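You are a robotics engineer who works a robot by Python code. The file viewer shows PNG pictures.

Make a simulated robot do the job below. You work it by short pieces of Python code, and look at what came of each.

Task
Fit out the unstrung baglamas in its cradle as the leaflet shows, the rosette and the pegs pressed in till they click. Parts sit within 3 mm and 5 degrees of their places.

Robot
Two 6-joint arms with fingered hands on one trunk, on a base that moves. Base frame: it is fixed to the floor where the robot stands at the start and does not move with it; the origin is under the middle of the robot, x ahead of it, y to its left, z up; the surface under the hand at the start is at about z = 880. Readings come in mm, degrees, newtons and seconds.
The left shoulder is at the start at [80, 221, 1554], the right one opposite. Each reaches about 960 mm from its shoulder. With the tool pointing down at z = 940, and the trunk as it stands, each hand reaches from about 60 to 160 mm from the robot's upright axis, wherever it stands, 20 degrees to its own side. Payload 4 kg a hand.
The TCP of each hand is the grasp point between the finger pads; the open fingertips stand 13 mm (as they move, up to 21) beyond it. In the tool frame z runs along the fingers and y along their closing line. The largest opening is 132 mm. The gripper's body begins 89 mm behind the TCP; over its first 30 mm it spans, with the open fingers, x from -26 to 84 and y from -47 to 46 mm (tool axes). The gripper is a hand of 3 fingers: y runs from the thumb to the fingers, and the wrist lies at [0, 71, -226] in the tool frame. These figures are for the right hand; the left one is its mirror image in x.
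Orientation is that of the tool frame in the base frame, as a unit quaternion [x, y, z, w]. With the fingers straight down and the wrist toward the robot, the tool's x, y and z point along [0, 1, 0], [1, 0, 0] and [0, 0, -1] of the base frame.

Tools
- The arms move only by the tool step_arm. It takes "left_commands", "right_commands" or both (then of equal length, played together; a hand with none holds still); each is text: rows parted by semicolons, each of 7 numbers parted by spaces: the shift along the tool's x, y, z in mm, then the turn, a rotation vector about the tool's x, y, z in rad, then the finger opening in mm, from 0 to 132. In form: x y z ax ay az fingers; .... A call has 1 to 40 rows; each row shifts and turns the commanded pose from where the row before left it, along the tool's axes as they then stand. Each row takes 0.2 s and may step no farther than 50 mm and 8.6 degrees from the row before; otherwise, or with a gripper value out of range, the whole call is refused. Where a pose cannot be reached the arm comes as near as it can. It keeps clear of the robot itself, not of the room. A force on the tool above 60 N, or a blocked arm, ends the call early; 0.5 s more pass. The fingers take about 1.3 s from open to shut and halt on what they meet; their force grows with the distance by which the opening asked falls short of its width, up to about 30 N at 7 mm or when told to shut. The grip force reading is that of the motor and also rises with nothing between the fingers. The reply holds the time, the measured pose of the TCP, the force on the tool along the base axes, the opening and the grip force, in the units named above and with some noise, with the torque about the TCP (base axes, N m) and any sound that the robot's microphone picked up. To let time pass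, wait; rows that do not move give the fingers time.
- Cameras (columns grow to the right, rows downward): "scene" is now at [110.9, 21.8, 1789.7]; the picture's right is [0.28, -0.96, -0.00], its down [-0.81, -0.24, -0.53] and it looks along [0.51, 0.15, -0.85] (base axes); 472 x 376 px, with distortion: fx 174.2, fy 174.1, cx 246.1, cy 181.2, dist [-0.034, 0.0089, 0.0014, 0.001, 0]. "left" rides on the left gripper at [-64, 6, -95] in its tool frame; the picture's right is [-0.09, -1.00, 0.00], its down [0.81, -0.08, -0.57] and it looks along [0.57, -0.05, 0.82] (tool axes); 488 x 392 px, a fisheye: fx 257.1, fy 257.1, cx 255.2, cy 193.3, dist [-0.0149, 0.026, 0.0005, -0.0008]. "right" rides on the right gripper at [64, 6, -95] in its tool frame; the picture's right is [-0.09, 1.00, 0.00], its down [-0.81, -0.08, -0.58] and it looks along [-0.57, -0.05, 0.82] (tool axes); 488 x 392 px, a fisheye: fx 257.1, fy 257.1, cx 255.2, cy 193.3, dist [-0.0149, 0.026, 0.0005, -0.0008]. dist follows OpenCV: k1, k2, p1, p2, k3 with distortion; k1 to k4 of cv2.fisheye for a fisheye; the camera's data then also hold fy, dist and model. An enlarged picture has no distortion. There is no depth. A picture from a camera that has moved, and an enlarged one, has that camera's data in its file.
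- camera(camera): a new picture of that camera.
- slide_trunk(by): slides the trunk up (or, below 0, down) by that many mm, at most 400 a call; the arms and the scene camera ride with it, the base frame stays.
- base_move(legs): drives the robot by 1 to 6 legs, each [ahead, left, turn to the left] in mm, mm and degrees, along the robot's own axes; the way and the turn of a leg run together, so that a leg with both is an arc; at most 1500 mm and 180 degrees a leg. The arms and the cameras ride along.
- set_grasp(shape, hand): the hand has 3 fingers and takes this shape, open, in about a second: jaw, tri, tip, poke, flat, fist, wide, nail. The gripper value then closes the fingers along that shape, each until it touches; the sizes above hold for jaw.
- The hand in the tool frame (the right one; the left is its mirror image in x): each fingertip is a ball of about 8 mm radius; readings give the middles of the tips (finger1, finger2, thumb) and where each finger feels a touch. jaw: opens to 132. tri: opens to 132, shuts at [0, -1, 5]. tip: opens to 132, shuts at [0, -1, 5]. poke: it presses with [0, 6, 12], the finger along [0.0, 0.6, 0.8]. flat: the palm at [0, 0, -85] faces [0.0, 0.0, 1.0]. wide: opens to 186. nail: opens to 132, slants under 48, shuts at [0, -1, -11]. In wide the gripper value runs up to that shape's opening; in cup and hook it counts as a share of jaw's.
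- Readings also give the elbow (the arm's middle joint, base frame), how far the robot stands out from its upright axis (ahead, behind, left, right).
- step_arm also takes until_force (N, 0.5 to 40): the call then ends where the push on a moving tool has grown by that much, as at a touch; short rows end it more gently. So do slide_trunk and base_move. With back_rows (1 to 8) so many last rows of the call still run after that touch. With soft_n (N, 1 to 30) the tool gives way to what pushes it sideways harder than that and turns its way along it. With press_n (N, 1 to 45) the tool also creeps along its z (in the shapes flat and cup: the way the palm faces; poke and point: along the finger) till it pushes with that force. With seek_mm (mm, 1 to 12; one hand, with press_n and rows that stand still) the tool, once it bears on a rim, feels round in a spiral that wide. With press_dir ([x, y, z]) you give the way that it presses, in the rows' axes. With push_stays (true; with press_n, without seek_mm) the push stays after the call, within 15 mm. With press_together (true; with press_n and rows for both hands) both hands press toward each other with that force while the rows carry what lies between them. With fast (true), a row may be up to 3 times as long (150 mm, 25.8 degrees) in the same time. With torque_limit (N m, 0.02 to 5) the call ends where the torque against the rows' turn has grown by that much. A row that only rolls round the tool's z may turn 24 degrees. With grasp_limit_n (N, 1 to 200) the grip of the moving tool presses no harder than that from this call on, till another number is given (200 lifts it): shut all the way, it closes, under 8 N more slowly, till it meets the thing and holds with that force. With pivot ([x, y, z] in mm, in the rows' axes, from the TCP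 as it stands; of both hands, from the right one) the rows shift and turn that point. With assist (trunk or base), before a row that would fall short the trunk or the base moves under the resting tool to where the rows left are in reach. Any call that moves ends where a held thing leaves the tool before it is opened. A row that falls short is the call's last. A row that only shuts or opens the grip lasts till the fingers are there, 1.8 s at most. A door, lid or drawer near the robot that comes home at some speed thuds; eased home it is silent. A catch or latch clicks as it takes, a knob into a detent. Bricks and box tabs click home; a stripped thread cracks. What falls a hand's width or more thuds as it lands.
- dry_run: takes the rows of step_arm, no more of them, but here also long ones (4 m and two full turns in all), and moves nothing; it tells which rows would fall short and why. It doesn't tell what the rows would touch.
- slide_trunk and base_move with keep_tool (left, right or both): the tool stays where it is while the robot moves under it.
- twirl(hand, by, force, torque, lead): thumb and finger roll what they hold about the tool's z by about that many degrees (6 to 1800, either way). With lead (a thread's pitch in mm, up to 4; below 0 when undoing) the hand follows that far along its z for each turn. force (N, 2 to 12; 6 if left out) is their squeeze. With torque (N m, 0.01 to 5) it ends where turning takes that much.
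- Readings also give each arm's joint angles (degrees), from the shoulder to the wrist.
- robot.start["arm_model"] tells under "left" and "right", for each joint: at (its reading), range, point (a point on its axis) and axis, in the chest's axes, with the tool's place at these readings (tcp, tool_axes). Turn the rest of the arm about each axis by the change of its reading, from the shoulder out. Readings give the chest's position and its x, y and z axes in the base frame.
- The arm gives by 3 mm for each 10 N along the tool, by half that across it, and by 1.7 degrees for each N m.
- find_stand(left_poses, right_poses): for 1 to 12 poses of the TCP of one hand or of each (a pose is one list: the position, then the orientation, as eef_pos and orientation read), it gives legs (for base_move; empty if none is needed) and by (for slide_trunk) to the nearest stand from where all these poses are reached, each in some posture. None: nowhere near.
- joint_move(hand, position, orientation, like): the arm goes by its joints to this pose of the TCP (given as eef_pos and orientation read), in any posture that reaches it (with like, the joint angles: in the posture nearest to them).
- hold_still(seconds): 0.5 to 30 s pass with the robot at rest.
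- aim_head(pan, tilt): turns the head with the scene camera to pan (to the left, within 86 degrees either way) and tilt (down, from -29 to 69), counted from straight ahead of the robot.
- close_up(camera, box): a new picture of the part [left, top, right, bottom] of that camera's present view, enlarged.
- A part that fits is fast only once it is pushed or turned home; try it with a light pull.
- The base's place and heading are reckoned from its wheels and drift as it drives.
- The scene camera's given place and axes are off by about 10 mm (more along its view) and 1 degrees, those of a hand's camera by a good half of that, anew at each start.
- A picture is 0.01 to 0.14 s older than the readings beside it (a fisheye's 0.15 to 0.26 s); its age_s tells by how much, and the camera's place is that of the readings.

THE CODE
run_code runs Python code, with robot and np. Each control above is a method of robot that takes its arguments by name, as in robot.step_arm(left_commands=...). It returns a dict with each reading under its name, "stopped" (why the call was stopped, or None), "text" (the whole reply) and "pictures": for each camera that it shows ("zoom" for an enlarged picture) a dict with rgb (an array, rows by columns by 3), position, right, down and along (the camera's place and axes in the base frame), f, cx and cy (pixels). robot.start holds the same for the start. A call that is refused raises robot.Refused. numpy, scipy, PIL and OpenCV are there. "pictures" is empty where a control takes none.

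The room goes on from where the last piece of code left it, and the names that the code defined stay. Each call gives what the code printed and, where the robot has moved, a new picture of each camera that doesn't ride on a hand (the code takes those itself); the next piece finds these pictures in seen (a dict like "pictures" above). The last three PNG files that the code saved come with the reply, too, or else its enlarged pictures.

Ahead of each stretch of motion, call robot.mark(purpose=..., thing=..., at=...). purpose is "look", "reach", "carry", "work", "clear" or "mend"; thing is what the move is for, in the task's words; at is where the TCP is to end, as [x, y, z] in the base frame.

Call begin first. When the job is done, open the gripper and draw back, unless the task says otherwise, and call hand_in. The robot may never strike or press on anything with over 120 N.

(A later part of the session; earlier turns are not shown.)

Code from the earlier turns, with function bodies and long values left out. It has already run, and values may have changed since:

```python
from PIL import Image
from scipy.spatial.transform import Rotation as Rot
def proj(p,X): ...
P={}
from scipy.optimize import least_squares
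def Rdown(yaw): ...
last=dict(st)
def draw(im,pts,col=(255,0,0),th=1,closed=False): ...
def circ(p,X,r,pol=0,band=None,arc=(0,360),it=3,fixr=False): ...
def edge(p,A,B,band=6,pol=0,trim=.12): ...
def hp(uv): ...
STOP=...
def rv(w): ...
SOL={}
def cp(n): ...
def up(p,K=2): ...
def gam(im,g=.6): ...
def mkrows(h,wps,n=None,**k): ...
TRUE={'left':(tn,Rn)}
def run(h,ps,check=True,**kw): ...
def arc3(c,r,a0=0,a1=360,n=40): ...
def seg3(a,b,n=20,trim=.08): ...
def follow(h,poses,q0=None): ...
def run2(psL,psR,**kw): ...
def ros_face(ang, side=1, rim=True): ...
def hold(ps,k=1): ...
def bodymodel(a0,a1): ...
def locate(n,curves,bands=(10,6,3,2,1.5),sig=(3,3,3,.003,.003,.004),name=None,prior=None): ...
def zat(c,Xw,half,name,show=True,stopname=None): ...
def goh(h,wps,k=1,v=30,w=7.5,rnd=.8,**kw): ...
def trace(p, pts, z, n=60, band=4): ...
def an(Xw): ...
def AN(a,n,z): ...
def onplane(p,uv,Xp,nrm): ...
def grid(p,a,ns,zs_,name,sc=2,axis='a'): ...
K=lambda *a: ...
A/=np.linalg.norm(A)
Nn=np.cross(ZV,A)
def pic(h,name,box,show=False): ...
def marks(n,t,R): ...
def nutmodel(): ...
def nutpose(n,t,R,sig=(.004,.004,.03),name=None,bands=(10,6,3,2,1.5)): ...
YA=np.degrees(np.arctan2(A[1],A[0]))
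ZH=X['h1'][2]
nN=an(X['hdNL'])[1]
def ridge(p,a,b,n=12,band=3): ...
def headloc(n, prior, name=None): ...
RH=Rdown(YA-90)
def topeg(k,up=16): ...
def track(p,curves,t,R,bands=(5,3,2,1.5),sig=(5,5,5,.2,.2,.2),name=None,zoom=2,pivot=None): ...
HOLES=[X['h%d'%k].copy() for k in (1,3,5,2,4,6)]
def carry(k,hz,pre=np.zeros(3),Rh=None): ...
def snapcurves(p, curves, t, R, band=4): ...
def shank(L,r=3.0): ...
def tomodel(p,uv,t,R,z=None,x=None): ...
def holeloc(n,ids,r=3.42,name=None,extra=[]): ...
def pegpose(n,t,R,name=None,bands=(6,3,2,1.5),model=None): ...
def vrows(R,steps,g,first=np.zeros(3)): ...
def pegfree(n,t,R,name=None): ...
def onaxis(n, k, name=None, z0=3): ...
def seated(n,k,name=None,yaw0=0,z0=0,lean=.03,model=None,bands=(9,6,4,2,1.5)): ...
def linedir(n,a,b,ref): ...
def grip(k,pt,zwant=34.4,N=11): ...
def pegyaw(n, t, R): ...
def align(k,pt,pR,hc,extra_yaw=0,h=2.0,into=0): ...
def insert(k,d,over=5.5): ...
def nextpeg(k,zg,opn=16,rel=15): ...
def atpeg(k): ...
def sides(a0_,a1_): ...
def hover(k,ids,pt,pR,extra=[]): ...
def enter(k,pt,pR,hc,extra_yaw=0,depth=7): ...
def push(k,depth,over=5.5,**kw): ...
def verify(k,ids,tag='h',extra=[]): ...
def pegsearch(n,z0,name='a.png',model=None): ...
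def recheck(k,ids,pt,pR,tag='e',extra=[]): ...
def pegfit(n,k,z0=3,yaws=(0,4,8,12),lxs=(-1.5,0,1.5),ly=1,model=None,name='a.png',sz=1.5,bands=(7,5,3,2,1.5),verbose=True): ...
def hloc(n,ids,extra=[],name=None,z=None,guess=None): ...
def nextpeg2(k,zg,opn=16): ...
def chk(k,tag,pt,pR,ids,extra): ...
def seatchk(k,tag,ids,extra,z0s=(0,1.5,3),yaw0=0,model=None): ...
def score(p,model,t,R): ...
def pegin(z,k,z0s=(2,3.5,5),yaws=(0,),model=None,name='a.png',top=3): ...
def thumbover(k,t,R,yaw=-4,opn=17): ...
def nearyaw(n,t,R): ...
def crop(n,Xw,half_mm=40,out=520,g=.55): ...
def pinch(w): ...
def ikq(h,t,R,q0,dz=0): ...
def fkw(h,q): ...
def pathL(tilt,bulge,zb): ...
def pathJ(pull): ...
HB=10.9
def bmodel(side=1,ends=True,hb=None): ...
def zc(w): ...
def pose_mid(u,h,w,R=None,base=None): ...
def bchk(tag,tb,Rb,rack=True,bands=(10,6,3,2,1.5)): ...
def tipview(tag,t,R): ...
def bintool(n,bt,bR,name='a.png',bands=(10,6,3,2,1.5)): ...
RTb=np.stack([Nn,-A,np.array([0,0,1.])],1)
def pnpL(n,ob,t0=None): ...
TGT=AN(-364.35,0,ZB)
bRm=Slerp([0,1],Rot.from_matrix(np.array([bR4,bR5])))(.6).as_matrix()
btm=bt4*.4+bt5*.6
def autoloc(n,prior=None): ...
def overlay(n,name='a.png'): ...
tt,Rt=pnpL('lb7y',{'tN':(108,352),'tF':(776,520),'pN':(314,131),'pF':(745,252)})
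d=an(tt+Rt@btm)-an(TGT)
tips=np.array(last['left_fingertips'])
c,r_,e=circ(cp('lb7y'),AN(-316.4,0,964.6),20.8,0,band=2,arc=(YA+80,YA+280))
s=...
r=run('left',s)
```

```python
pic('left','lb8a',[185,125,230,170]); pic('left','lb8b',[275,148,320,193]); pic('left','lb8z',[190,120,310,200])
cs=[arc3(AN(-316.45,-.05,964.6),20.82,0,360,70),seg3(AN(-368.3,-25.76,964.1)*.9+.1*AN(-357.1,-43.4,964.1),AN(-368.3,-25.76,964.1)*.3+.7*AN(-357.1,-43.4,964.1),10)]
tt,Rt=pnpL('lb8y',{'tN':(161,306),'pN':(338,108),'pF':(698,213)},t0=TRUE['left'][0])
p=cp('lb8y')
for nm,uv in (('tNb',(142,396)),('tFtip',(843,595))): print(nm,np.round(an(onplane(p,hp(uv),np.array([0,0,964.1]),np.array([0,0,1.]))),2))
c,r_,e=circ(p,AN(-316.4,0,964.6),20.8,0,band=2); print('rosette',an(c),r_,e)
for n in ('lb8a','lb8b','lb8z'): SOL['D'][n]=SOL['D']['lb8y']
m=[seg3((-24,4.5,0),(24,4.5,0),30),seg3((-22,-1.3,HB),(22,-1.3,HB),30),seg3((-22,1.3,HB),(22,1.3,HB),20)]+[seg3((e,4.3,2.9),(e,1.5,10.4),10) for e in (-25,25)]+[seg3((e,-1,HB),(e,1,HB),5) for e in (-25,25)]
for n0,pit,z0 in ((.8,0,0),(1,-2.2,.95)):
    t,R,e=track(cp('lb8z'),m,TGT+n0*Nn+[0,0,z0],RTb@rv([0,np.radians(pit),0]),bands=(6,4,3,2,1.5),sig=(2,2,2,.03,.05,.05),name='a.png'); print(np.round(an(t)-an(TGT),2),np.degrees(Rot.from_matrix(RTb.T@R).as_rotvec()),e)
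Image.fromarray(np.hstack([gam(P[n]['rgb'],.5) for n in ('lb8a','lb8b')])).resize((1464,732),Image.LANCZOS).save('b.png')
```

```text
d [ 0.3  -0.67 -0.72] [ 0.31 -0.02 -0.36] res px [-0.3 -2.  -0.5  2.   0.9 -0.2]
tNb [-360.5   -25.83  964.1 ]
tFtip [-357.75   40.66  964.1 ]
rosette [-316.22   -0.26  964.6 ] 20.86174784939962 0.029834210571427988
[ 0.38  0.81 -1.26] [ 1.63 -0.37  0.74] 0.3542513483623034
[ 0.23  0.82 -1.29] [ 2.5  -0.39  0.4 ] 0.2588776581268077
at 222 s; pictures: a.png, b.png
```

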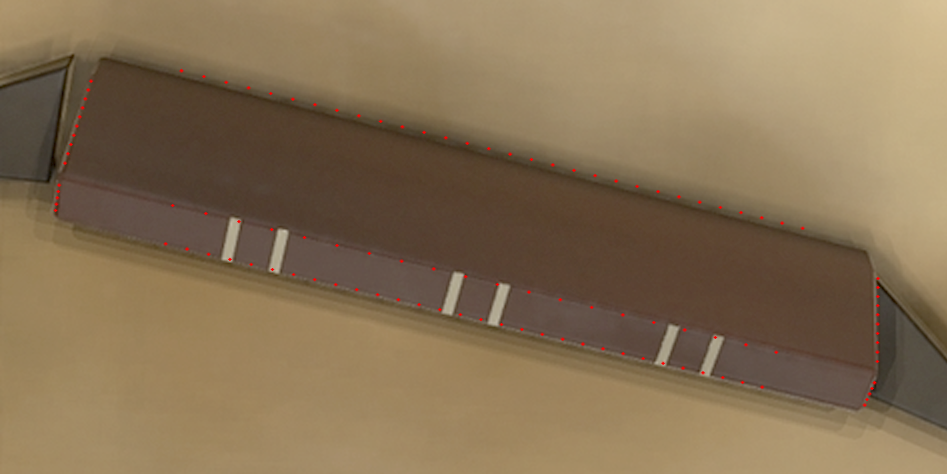

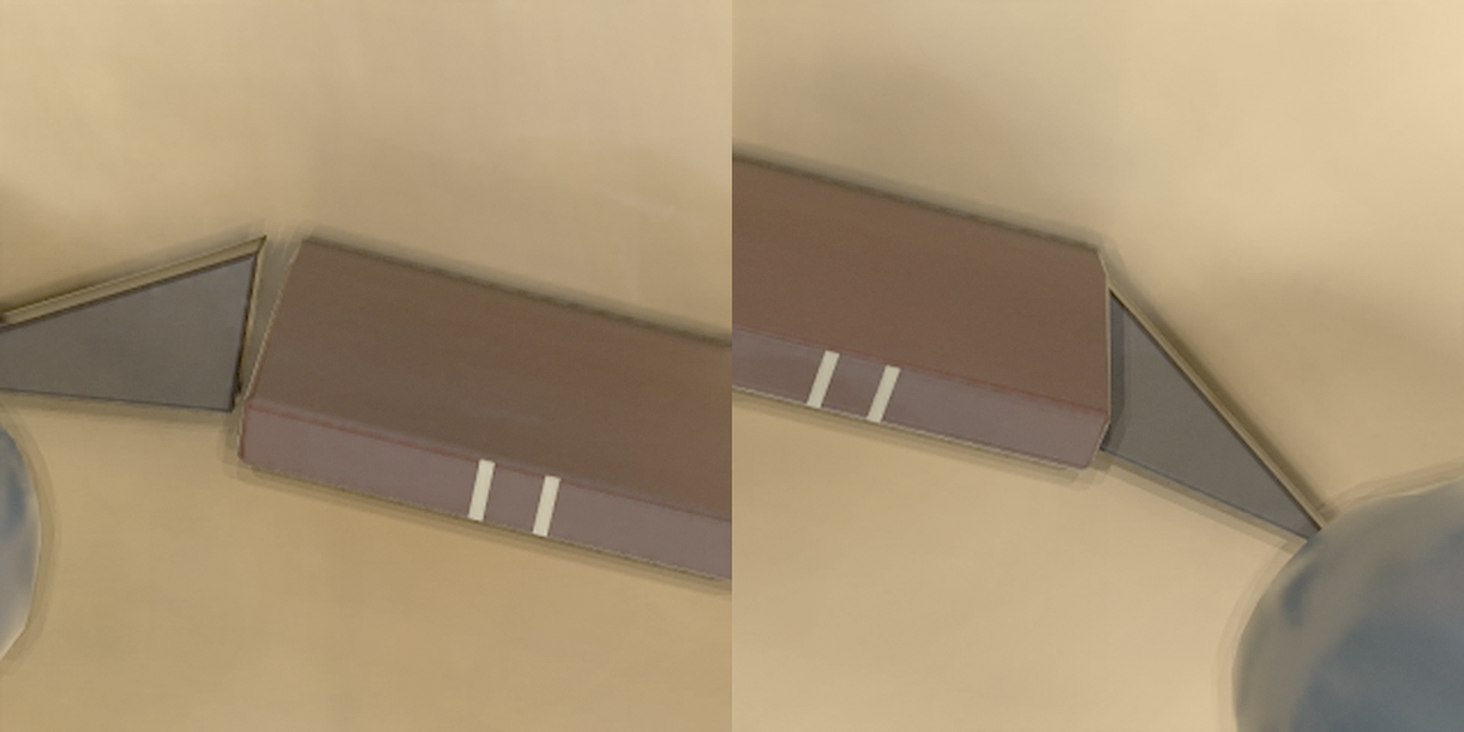

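```python
tt,Rt=TRUE['left']; eL=AN(-385,-135,1095); RL2=Rdown(-138)
ps=hold(mkrows('left',[(tt+[0,0,40]-8*Nn,Rt,66,18),(eL,RL2,90,26)],rnd=.8),1); q,m=follow('left',ps); print(len(ps),m,np.round(q[-1]))
robot.mark(purpose='clear',thing='baglamas',at=eL.tolist())
r=run('left',ps)
zat('left',AN(-345,0,962),60,'lf1',show=False); zat('right',AN(120,0,975),55,'rf1',show=False); zat('scene',AN(-110,0,962),72,'sf1',show=False)
for n,f_ in (('lf1','a.png'),('rf1','b.png'),('sf1','c.png')): Image.fromarray(gam(up(P[n],2)['rgb'],.7)).save(f_)
```

```text
13 18.178014985382703 [ -17.   -1.  121.  -23.  -87. -149.]
t 224.8 stopped: None
left [442.0, 395.9, 1096.5] F [-0.3, -0.4, 0.3] T [0.0, 0.0, -0.01] w 90.2 grip 0.1 q [-16.9, -0.9, 0.0, 122.2, -22.6, -87.3, -148.5]
expected [ 442.59  394.24 1095.  ] -138.0
at 225 s; pictures: scene, a.png, b.png, c.png
```

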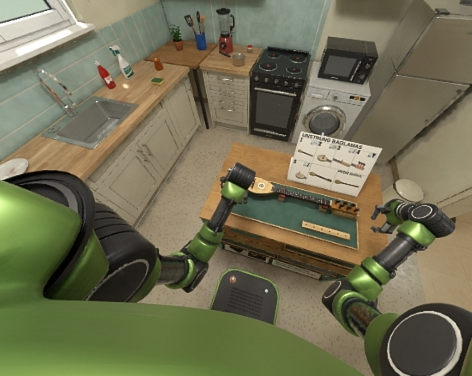

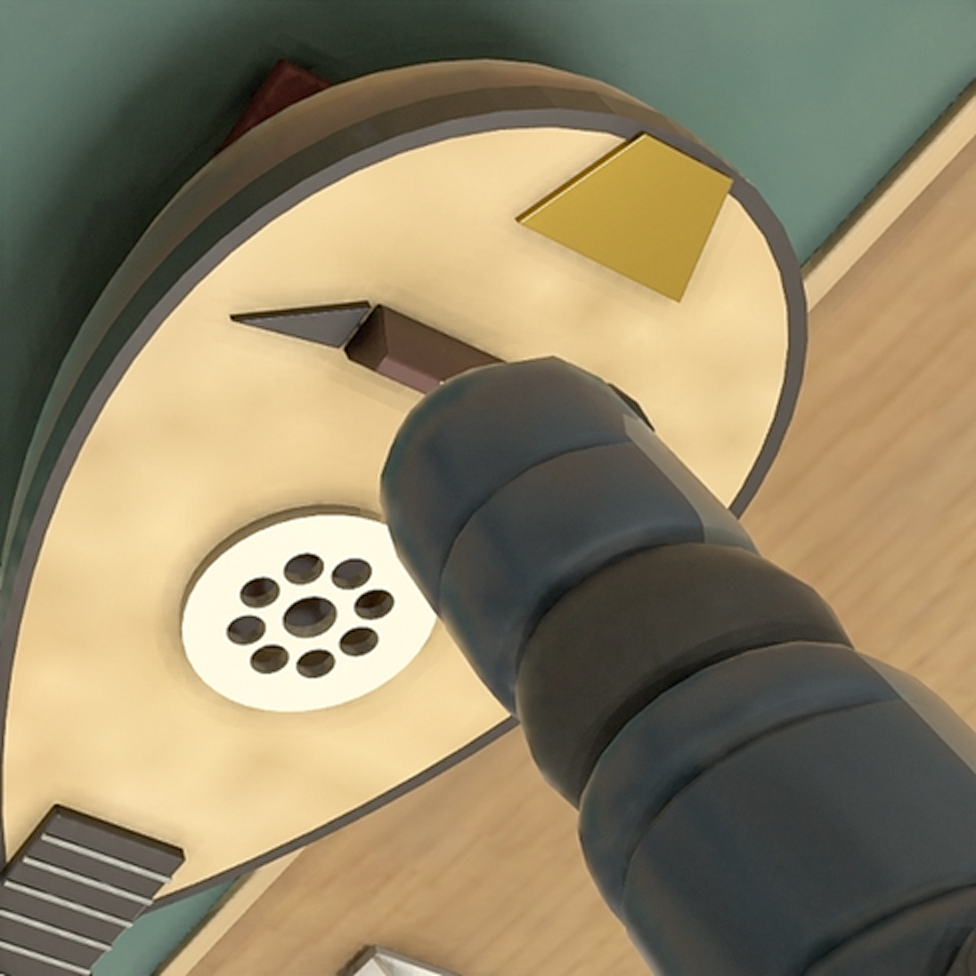

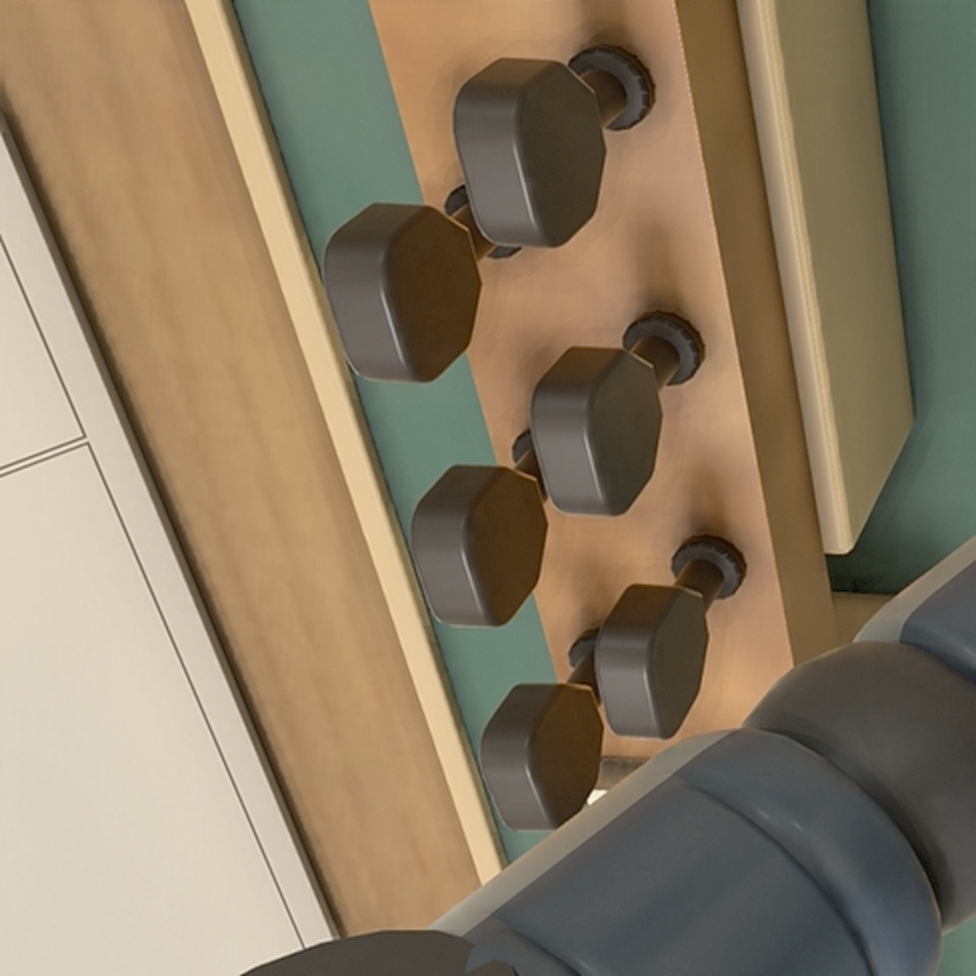

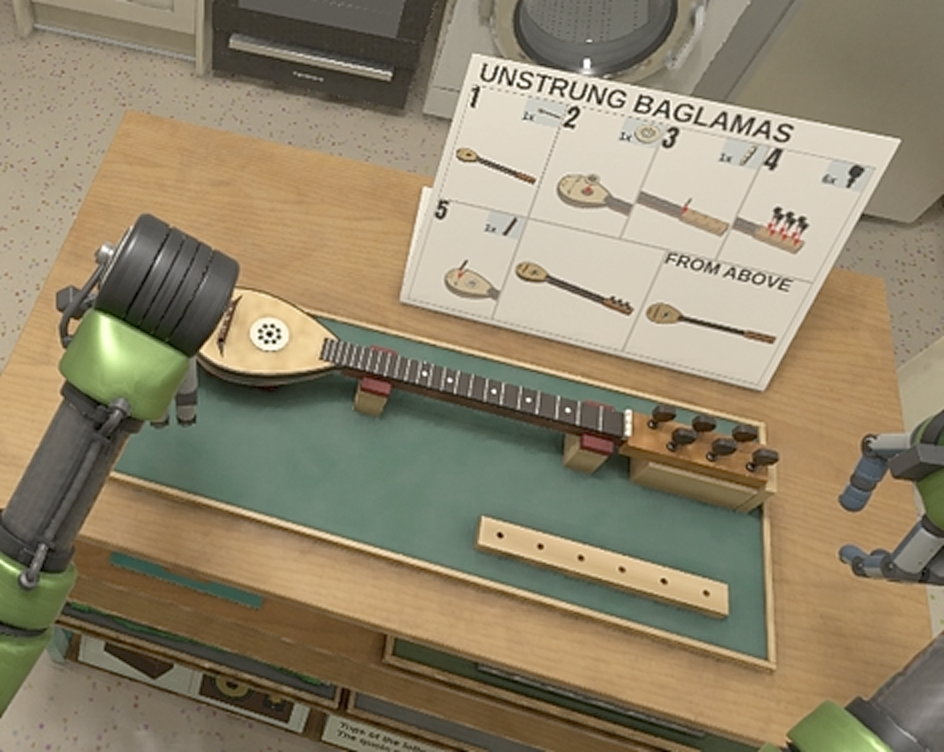

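```python
cs=[seg3(AN(90,nN,ZH),AN(190,nN,ZH),40)]+[arc3(HOLES[k]+[0,0,.1],5.45,YA-100,YA+10,20) for k in (3,4,5)]
tt,Rt=locate('rf1',cs,bands=(10,6,3,2,1.5),sig=(2,2,1.5,.003,.003,.004))
p=cp('rf1'); q=up(p,2); im=gam(q['rgb'],.6).copy()
mm=[seg3((-6.95,-2.8,-35.7),(-6.95,2.8,-35.7),10),seg3((10.3,-2.8,-21.67),(10.3,2.8,-21.67),10),seg3((4,-3.9,-35.5),(-5,-3.9,-35.5),12)]
for k in range(6):
    t,R,e=track(p,mm,HOLES[k],RH,bands=(5,3,2,1.5),sig=(.3,.3,1,.01,.01,.1)); y=[]
    for a,b in [((10.3,-2.8,-21.67),(10.3,2.8,-21.67)),((-6.95,-2.8,-35.7),(-6.95,2.8,-35.7))]:
        N_=edge(p,proj(p,t+R@np.array(a)),proj(p,t+R@np.array(b)),3,trim=.02); d=RH.T@np.cross(N_,[0,0,1.]); d*=np.sign(d[1]); y.append(np.degrees(np.arctan2(-d[0],d[1])))
    print('peg',k+1,'offset',np.round(an(t)-an(HOLES[k]),1),'turn',np.round(y,1))
    for c in mm: draw(im,proj(q,t+c[0]@R.T))
Image.fromarray(im).save('a.png')
# bridge: height of each end from the spacing of the marks along the ridge
p=cp('lb8y'); uv=[(273,437),(308,446),(433,476),(466,484),(586,513),(618,521)]; xs=np.array([-14.62,-11.93,-1.35,1.35,11.93,14.62])
def rs(x):
    R=RTb@rv([0,x[3],x[4]]); return (proj(p,TGT+x[0]*A+x[1]*Nn+[0,0,x[2]]+np.stack([xs,0*xs,0*xs+HB],1)@R.T)-np.array([hp(u) for u in uv])).ravel()
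for pit,z0 in ((0,0),(-2.2,.95)):
    s=least_squares(lambda x:rs([x[0],x[1],z0,np.radians(pit),x[2]]),[0,0,0]); print('tilt',pit,np.round(s.x[:2],2),np.degrees(s.x[2]).round(2),np.round(np.sqrt(np.mean(s.fun**2)),2))
hs=[(276,762),(355,758),(415,799),(421,857),(372,896),(299,898),(240,862),(228,806)]
Y=np.array([an(onplane(p,hp(u),np.array([0,0,964.6]),np.array([0,0,1.])))[:2] for u in hs]); Y-=Y.mean(0); print('rosette holes, off axis',np.round((np.degrees(np.arctan2(Y[:,1],Y[:,0]))+22.5)%45-22.5,1))
```

```text
locate rf1 [ 670.56 -139.5  1096.82] yaw -150.15 d [-0.54 -0.9   0.52] [ 0.08  0.05 -0.2 ] res 0.23
peg 1 offset [ 0.   0.4 -0.2] turn [-5.6 -3.3]
peg 2 offset [-0.   0.4  0.1] turn [-1.4  2.1]
peg 3 offset [-0.1  0.1  0.5] turn [0.  3.4]
peg 4 offset [ 0.   0.3 -0.6] turn [1.9 2.2]
peg 5 offset [-0.2  0.1 -0.2] turn [-0.4  2.5]
peg 6 offset [ 0.3 -0.1  0.8] turn [ 0.1 -3.3]
tilt 0 [0.06 0.64] 0.11 0.36
tilt -2.2 [-0.42  0.91] 1.22 0.78
rosette holes, off axis [-3.9 -4.3 -4.7 -5.  -4.2 -4.5 -4.8 -4. ]
at 225 s; pictures: a.png
```

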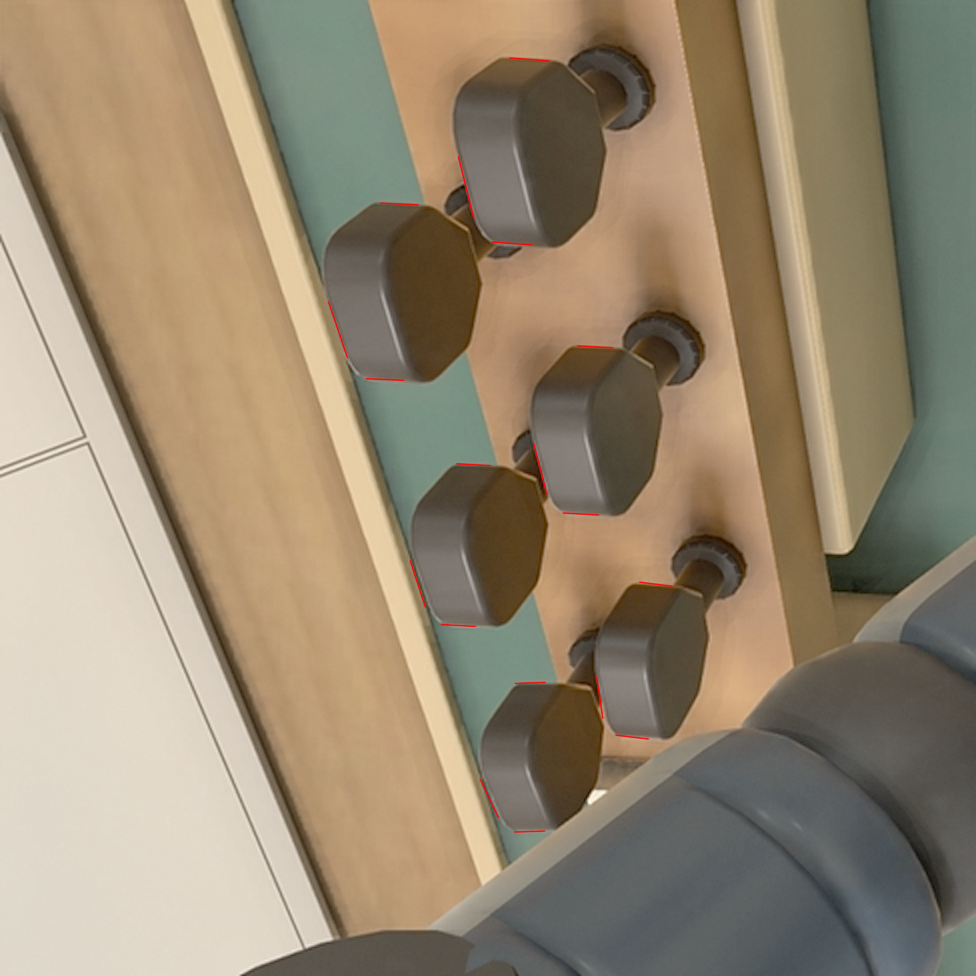

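```python
zat('right',HOLES[0]+[0,0,28],20,'rf2',show=False); SOL['D']['rf2']=SOL['D']['rf1']
for n in ('rf2','p4t','p4u','p5m','p5n','p2c','p2d','p1h','p1hz'):
    if n not in P or n not in STOP: continue
    try:
        if n=='p4u': SOL['D'][n]=SOL['D']['p4t']+np.r_[0,0,0,0,0,0]
        p=cp(n); y=[]
        t,R,e=track(p,mm[:2]+[seg3((9.9,-3.93,-23),(9.9,-3.93,-28),10)] if n[0]=='p' else mm,HOLES[0],RH@rv([0,0,-.06]),bands=(8,5,3,2,1.5),sig=(.5,.5,1,.01,.01,.1))
        for a,b in [((10.3,-2.8,-21.67),(10.3,2.8,-21.67)),((-6.95,-2.8,-35.7),(-6.95,2.8,-35.7))]:
            ua,ub=proj(p,t+R@np.array(a)),proj(p,t+R@np.array(b))
            N_=edge(p,ua,ub,3,trim=.02); d=RH.T@np.cross(N_,[0,0,1.]); d*=np.sign(d[1]); y.append((round(np.degrees(np.arctan2(-d[0],d[1])),1),round(np.linalg.norm(ua-ub)),np.round(ua).tolist()))
        print(n,y)
    except Exception as ex_: print(n,'-',ex_)
Image.fromarray(gam(up(P['rf2'],2)['rgb'],.6)).save('a.png')
```

```text
rf2 [(np.float64(-3.8), 39, [272.0, 164.0]), (np.float64(-3.6), 40, [258.0, 321.0])]
p4t [(np.float64(1.9), 19, [155.0, 272.0]), (np.float64(17.1), 19, [147.0, 345.0])]
p4u [(np.float64(-4.4), 19, [155.0, 282.0]), (np.float64(9.6), 19, [150.0, 358.0])]
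p5m [(np.float64(10.6), 15, [186.0, 412.0]), (np.float64(7.4), 15, [189.0, 473.0])]
p5n [(np.float64(-8.4), 15, [190.0, 417.0]), (np.float64(1.1), 15, [196.0, 479.0])]
p2c [(np.float64(3.8), 16, [239.0, 388.0]), (np.float64(-1.7), 16, [255.0, 450.0])]
p2d [(np.float64(-0.4), 45, [264.0, 388.0]), (np.float64(-0.2), 46, [283.0, 569.0])]
p1h [(np.float64(0.7), 22, [229.0, 264.0]), (np.float64(0.2), 22, [241.0, 350.0])]
at 225 s; pictures: a.png
```

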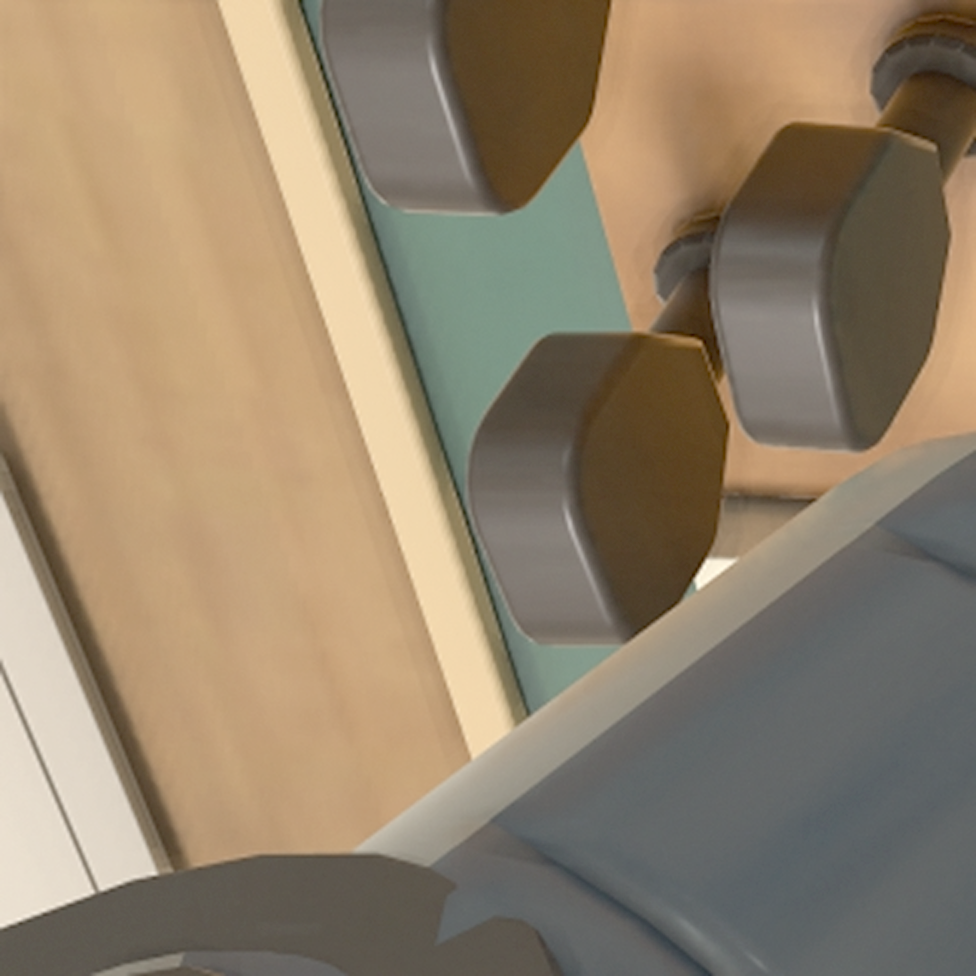

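Request:
hand_in()

```text
Handed in.
```

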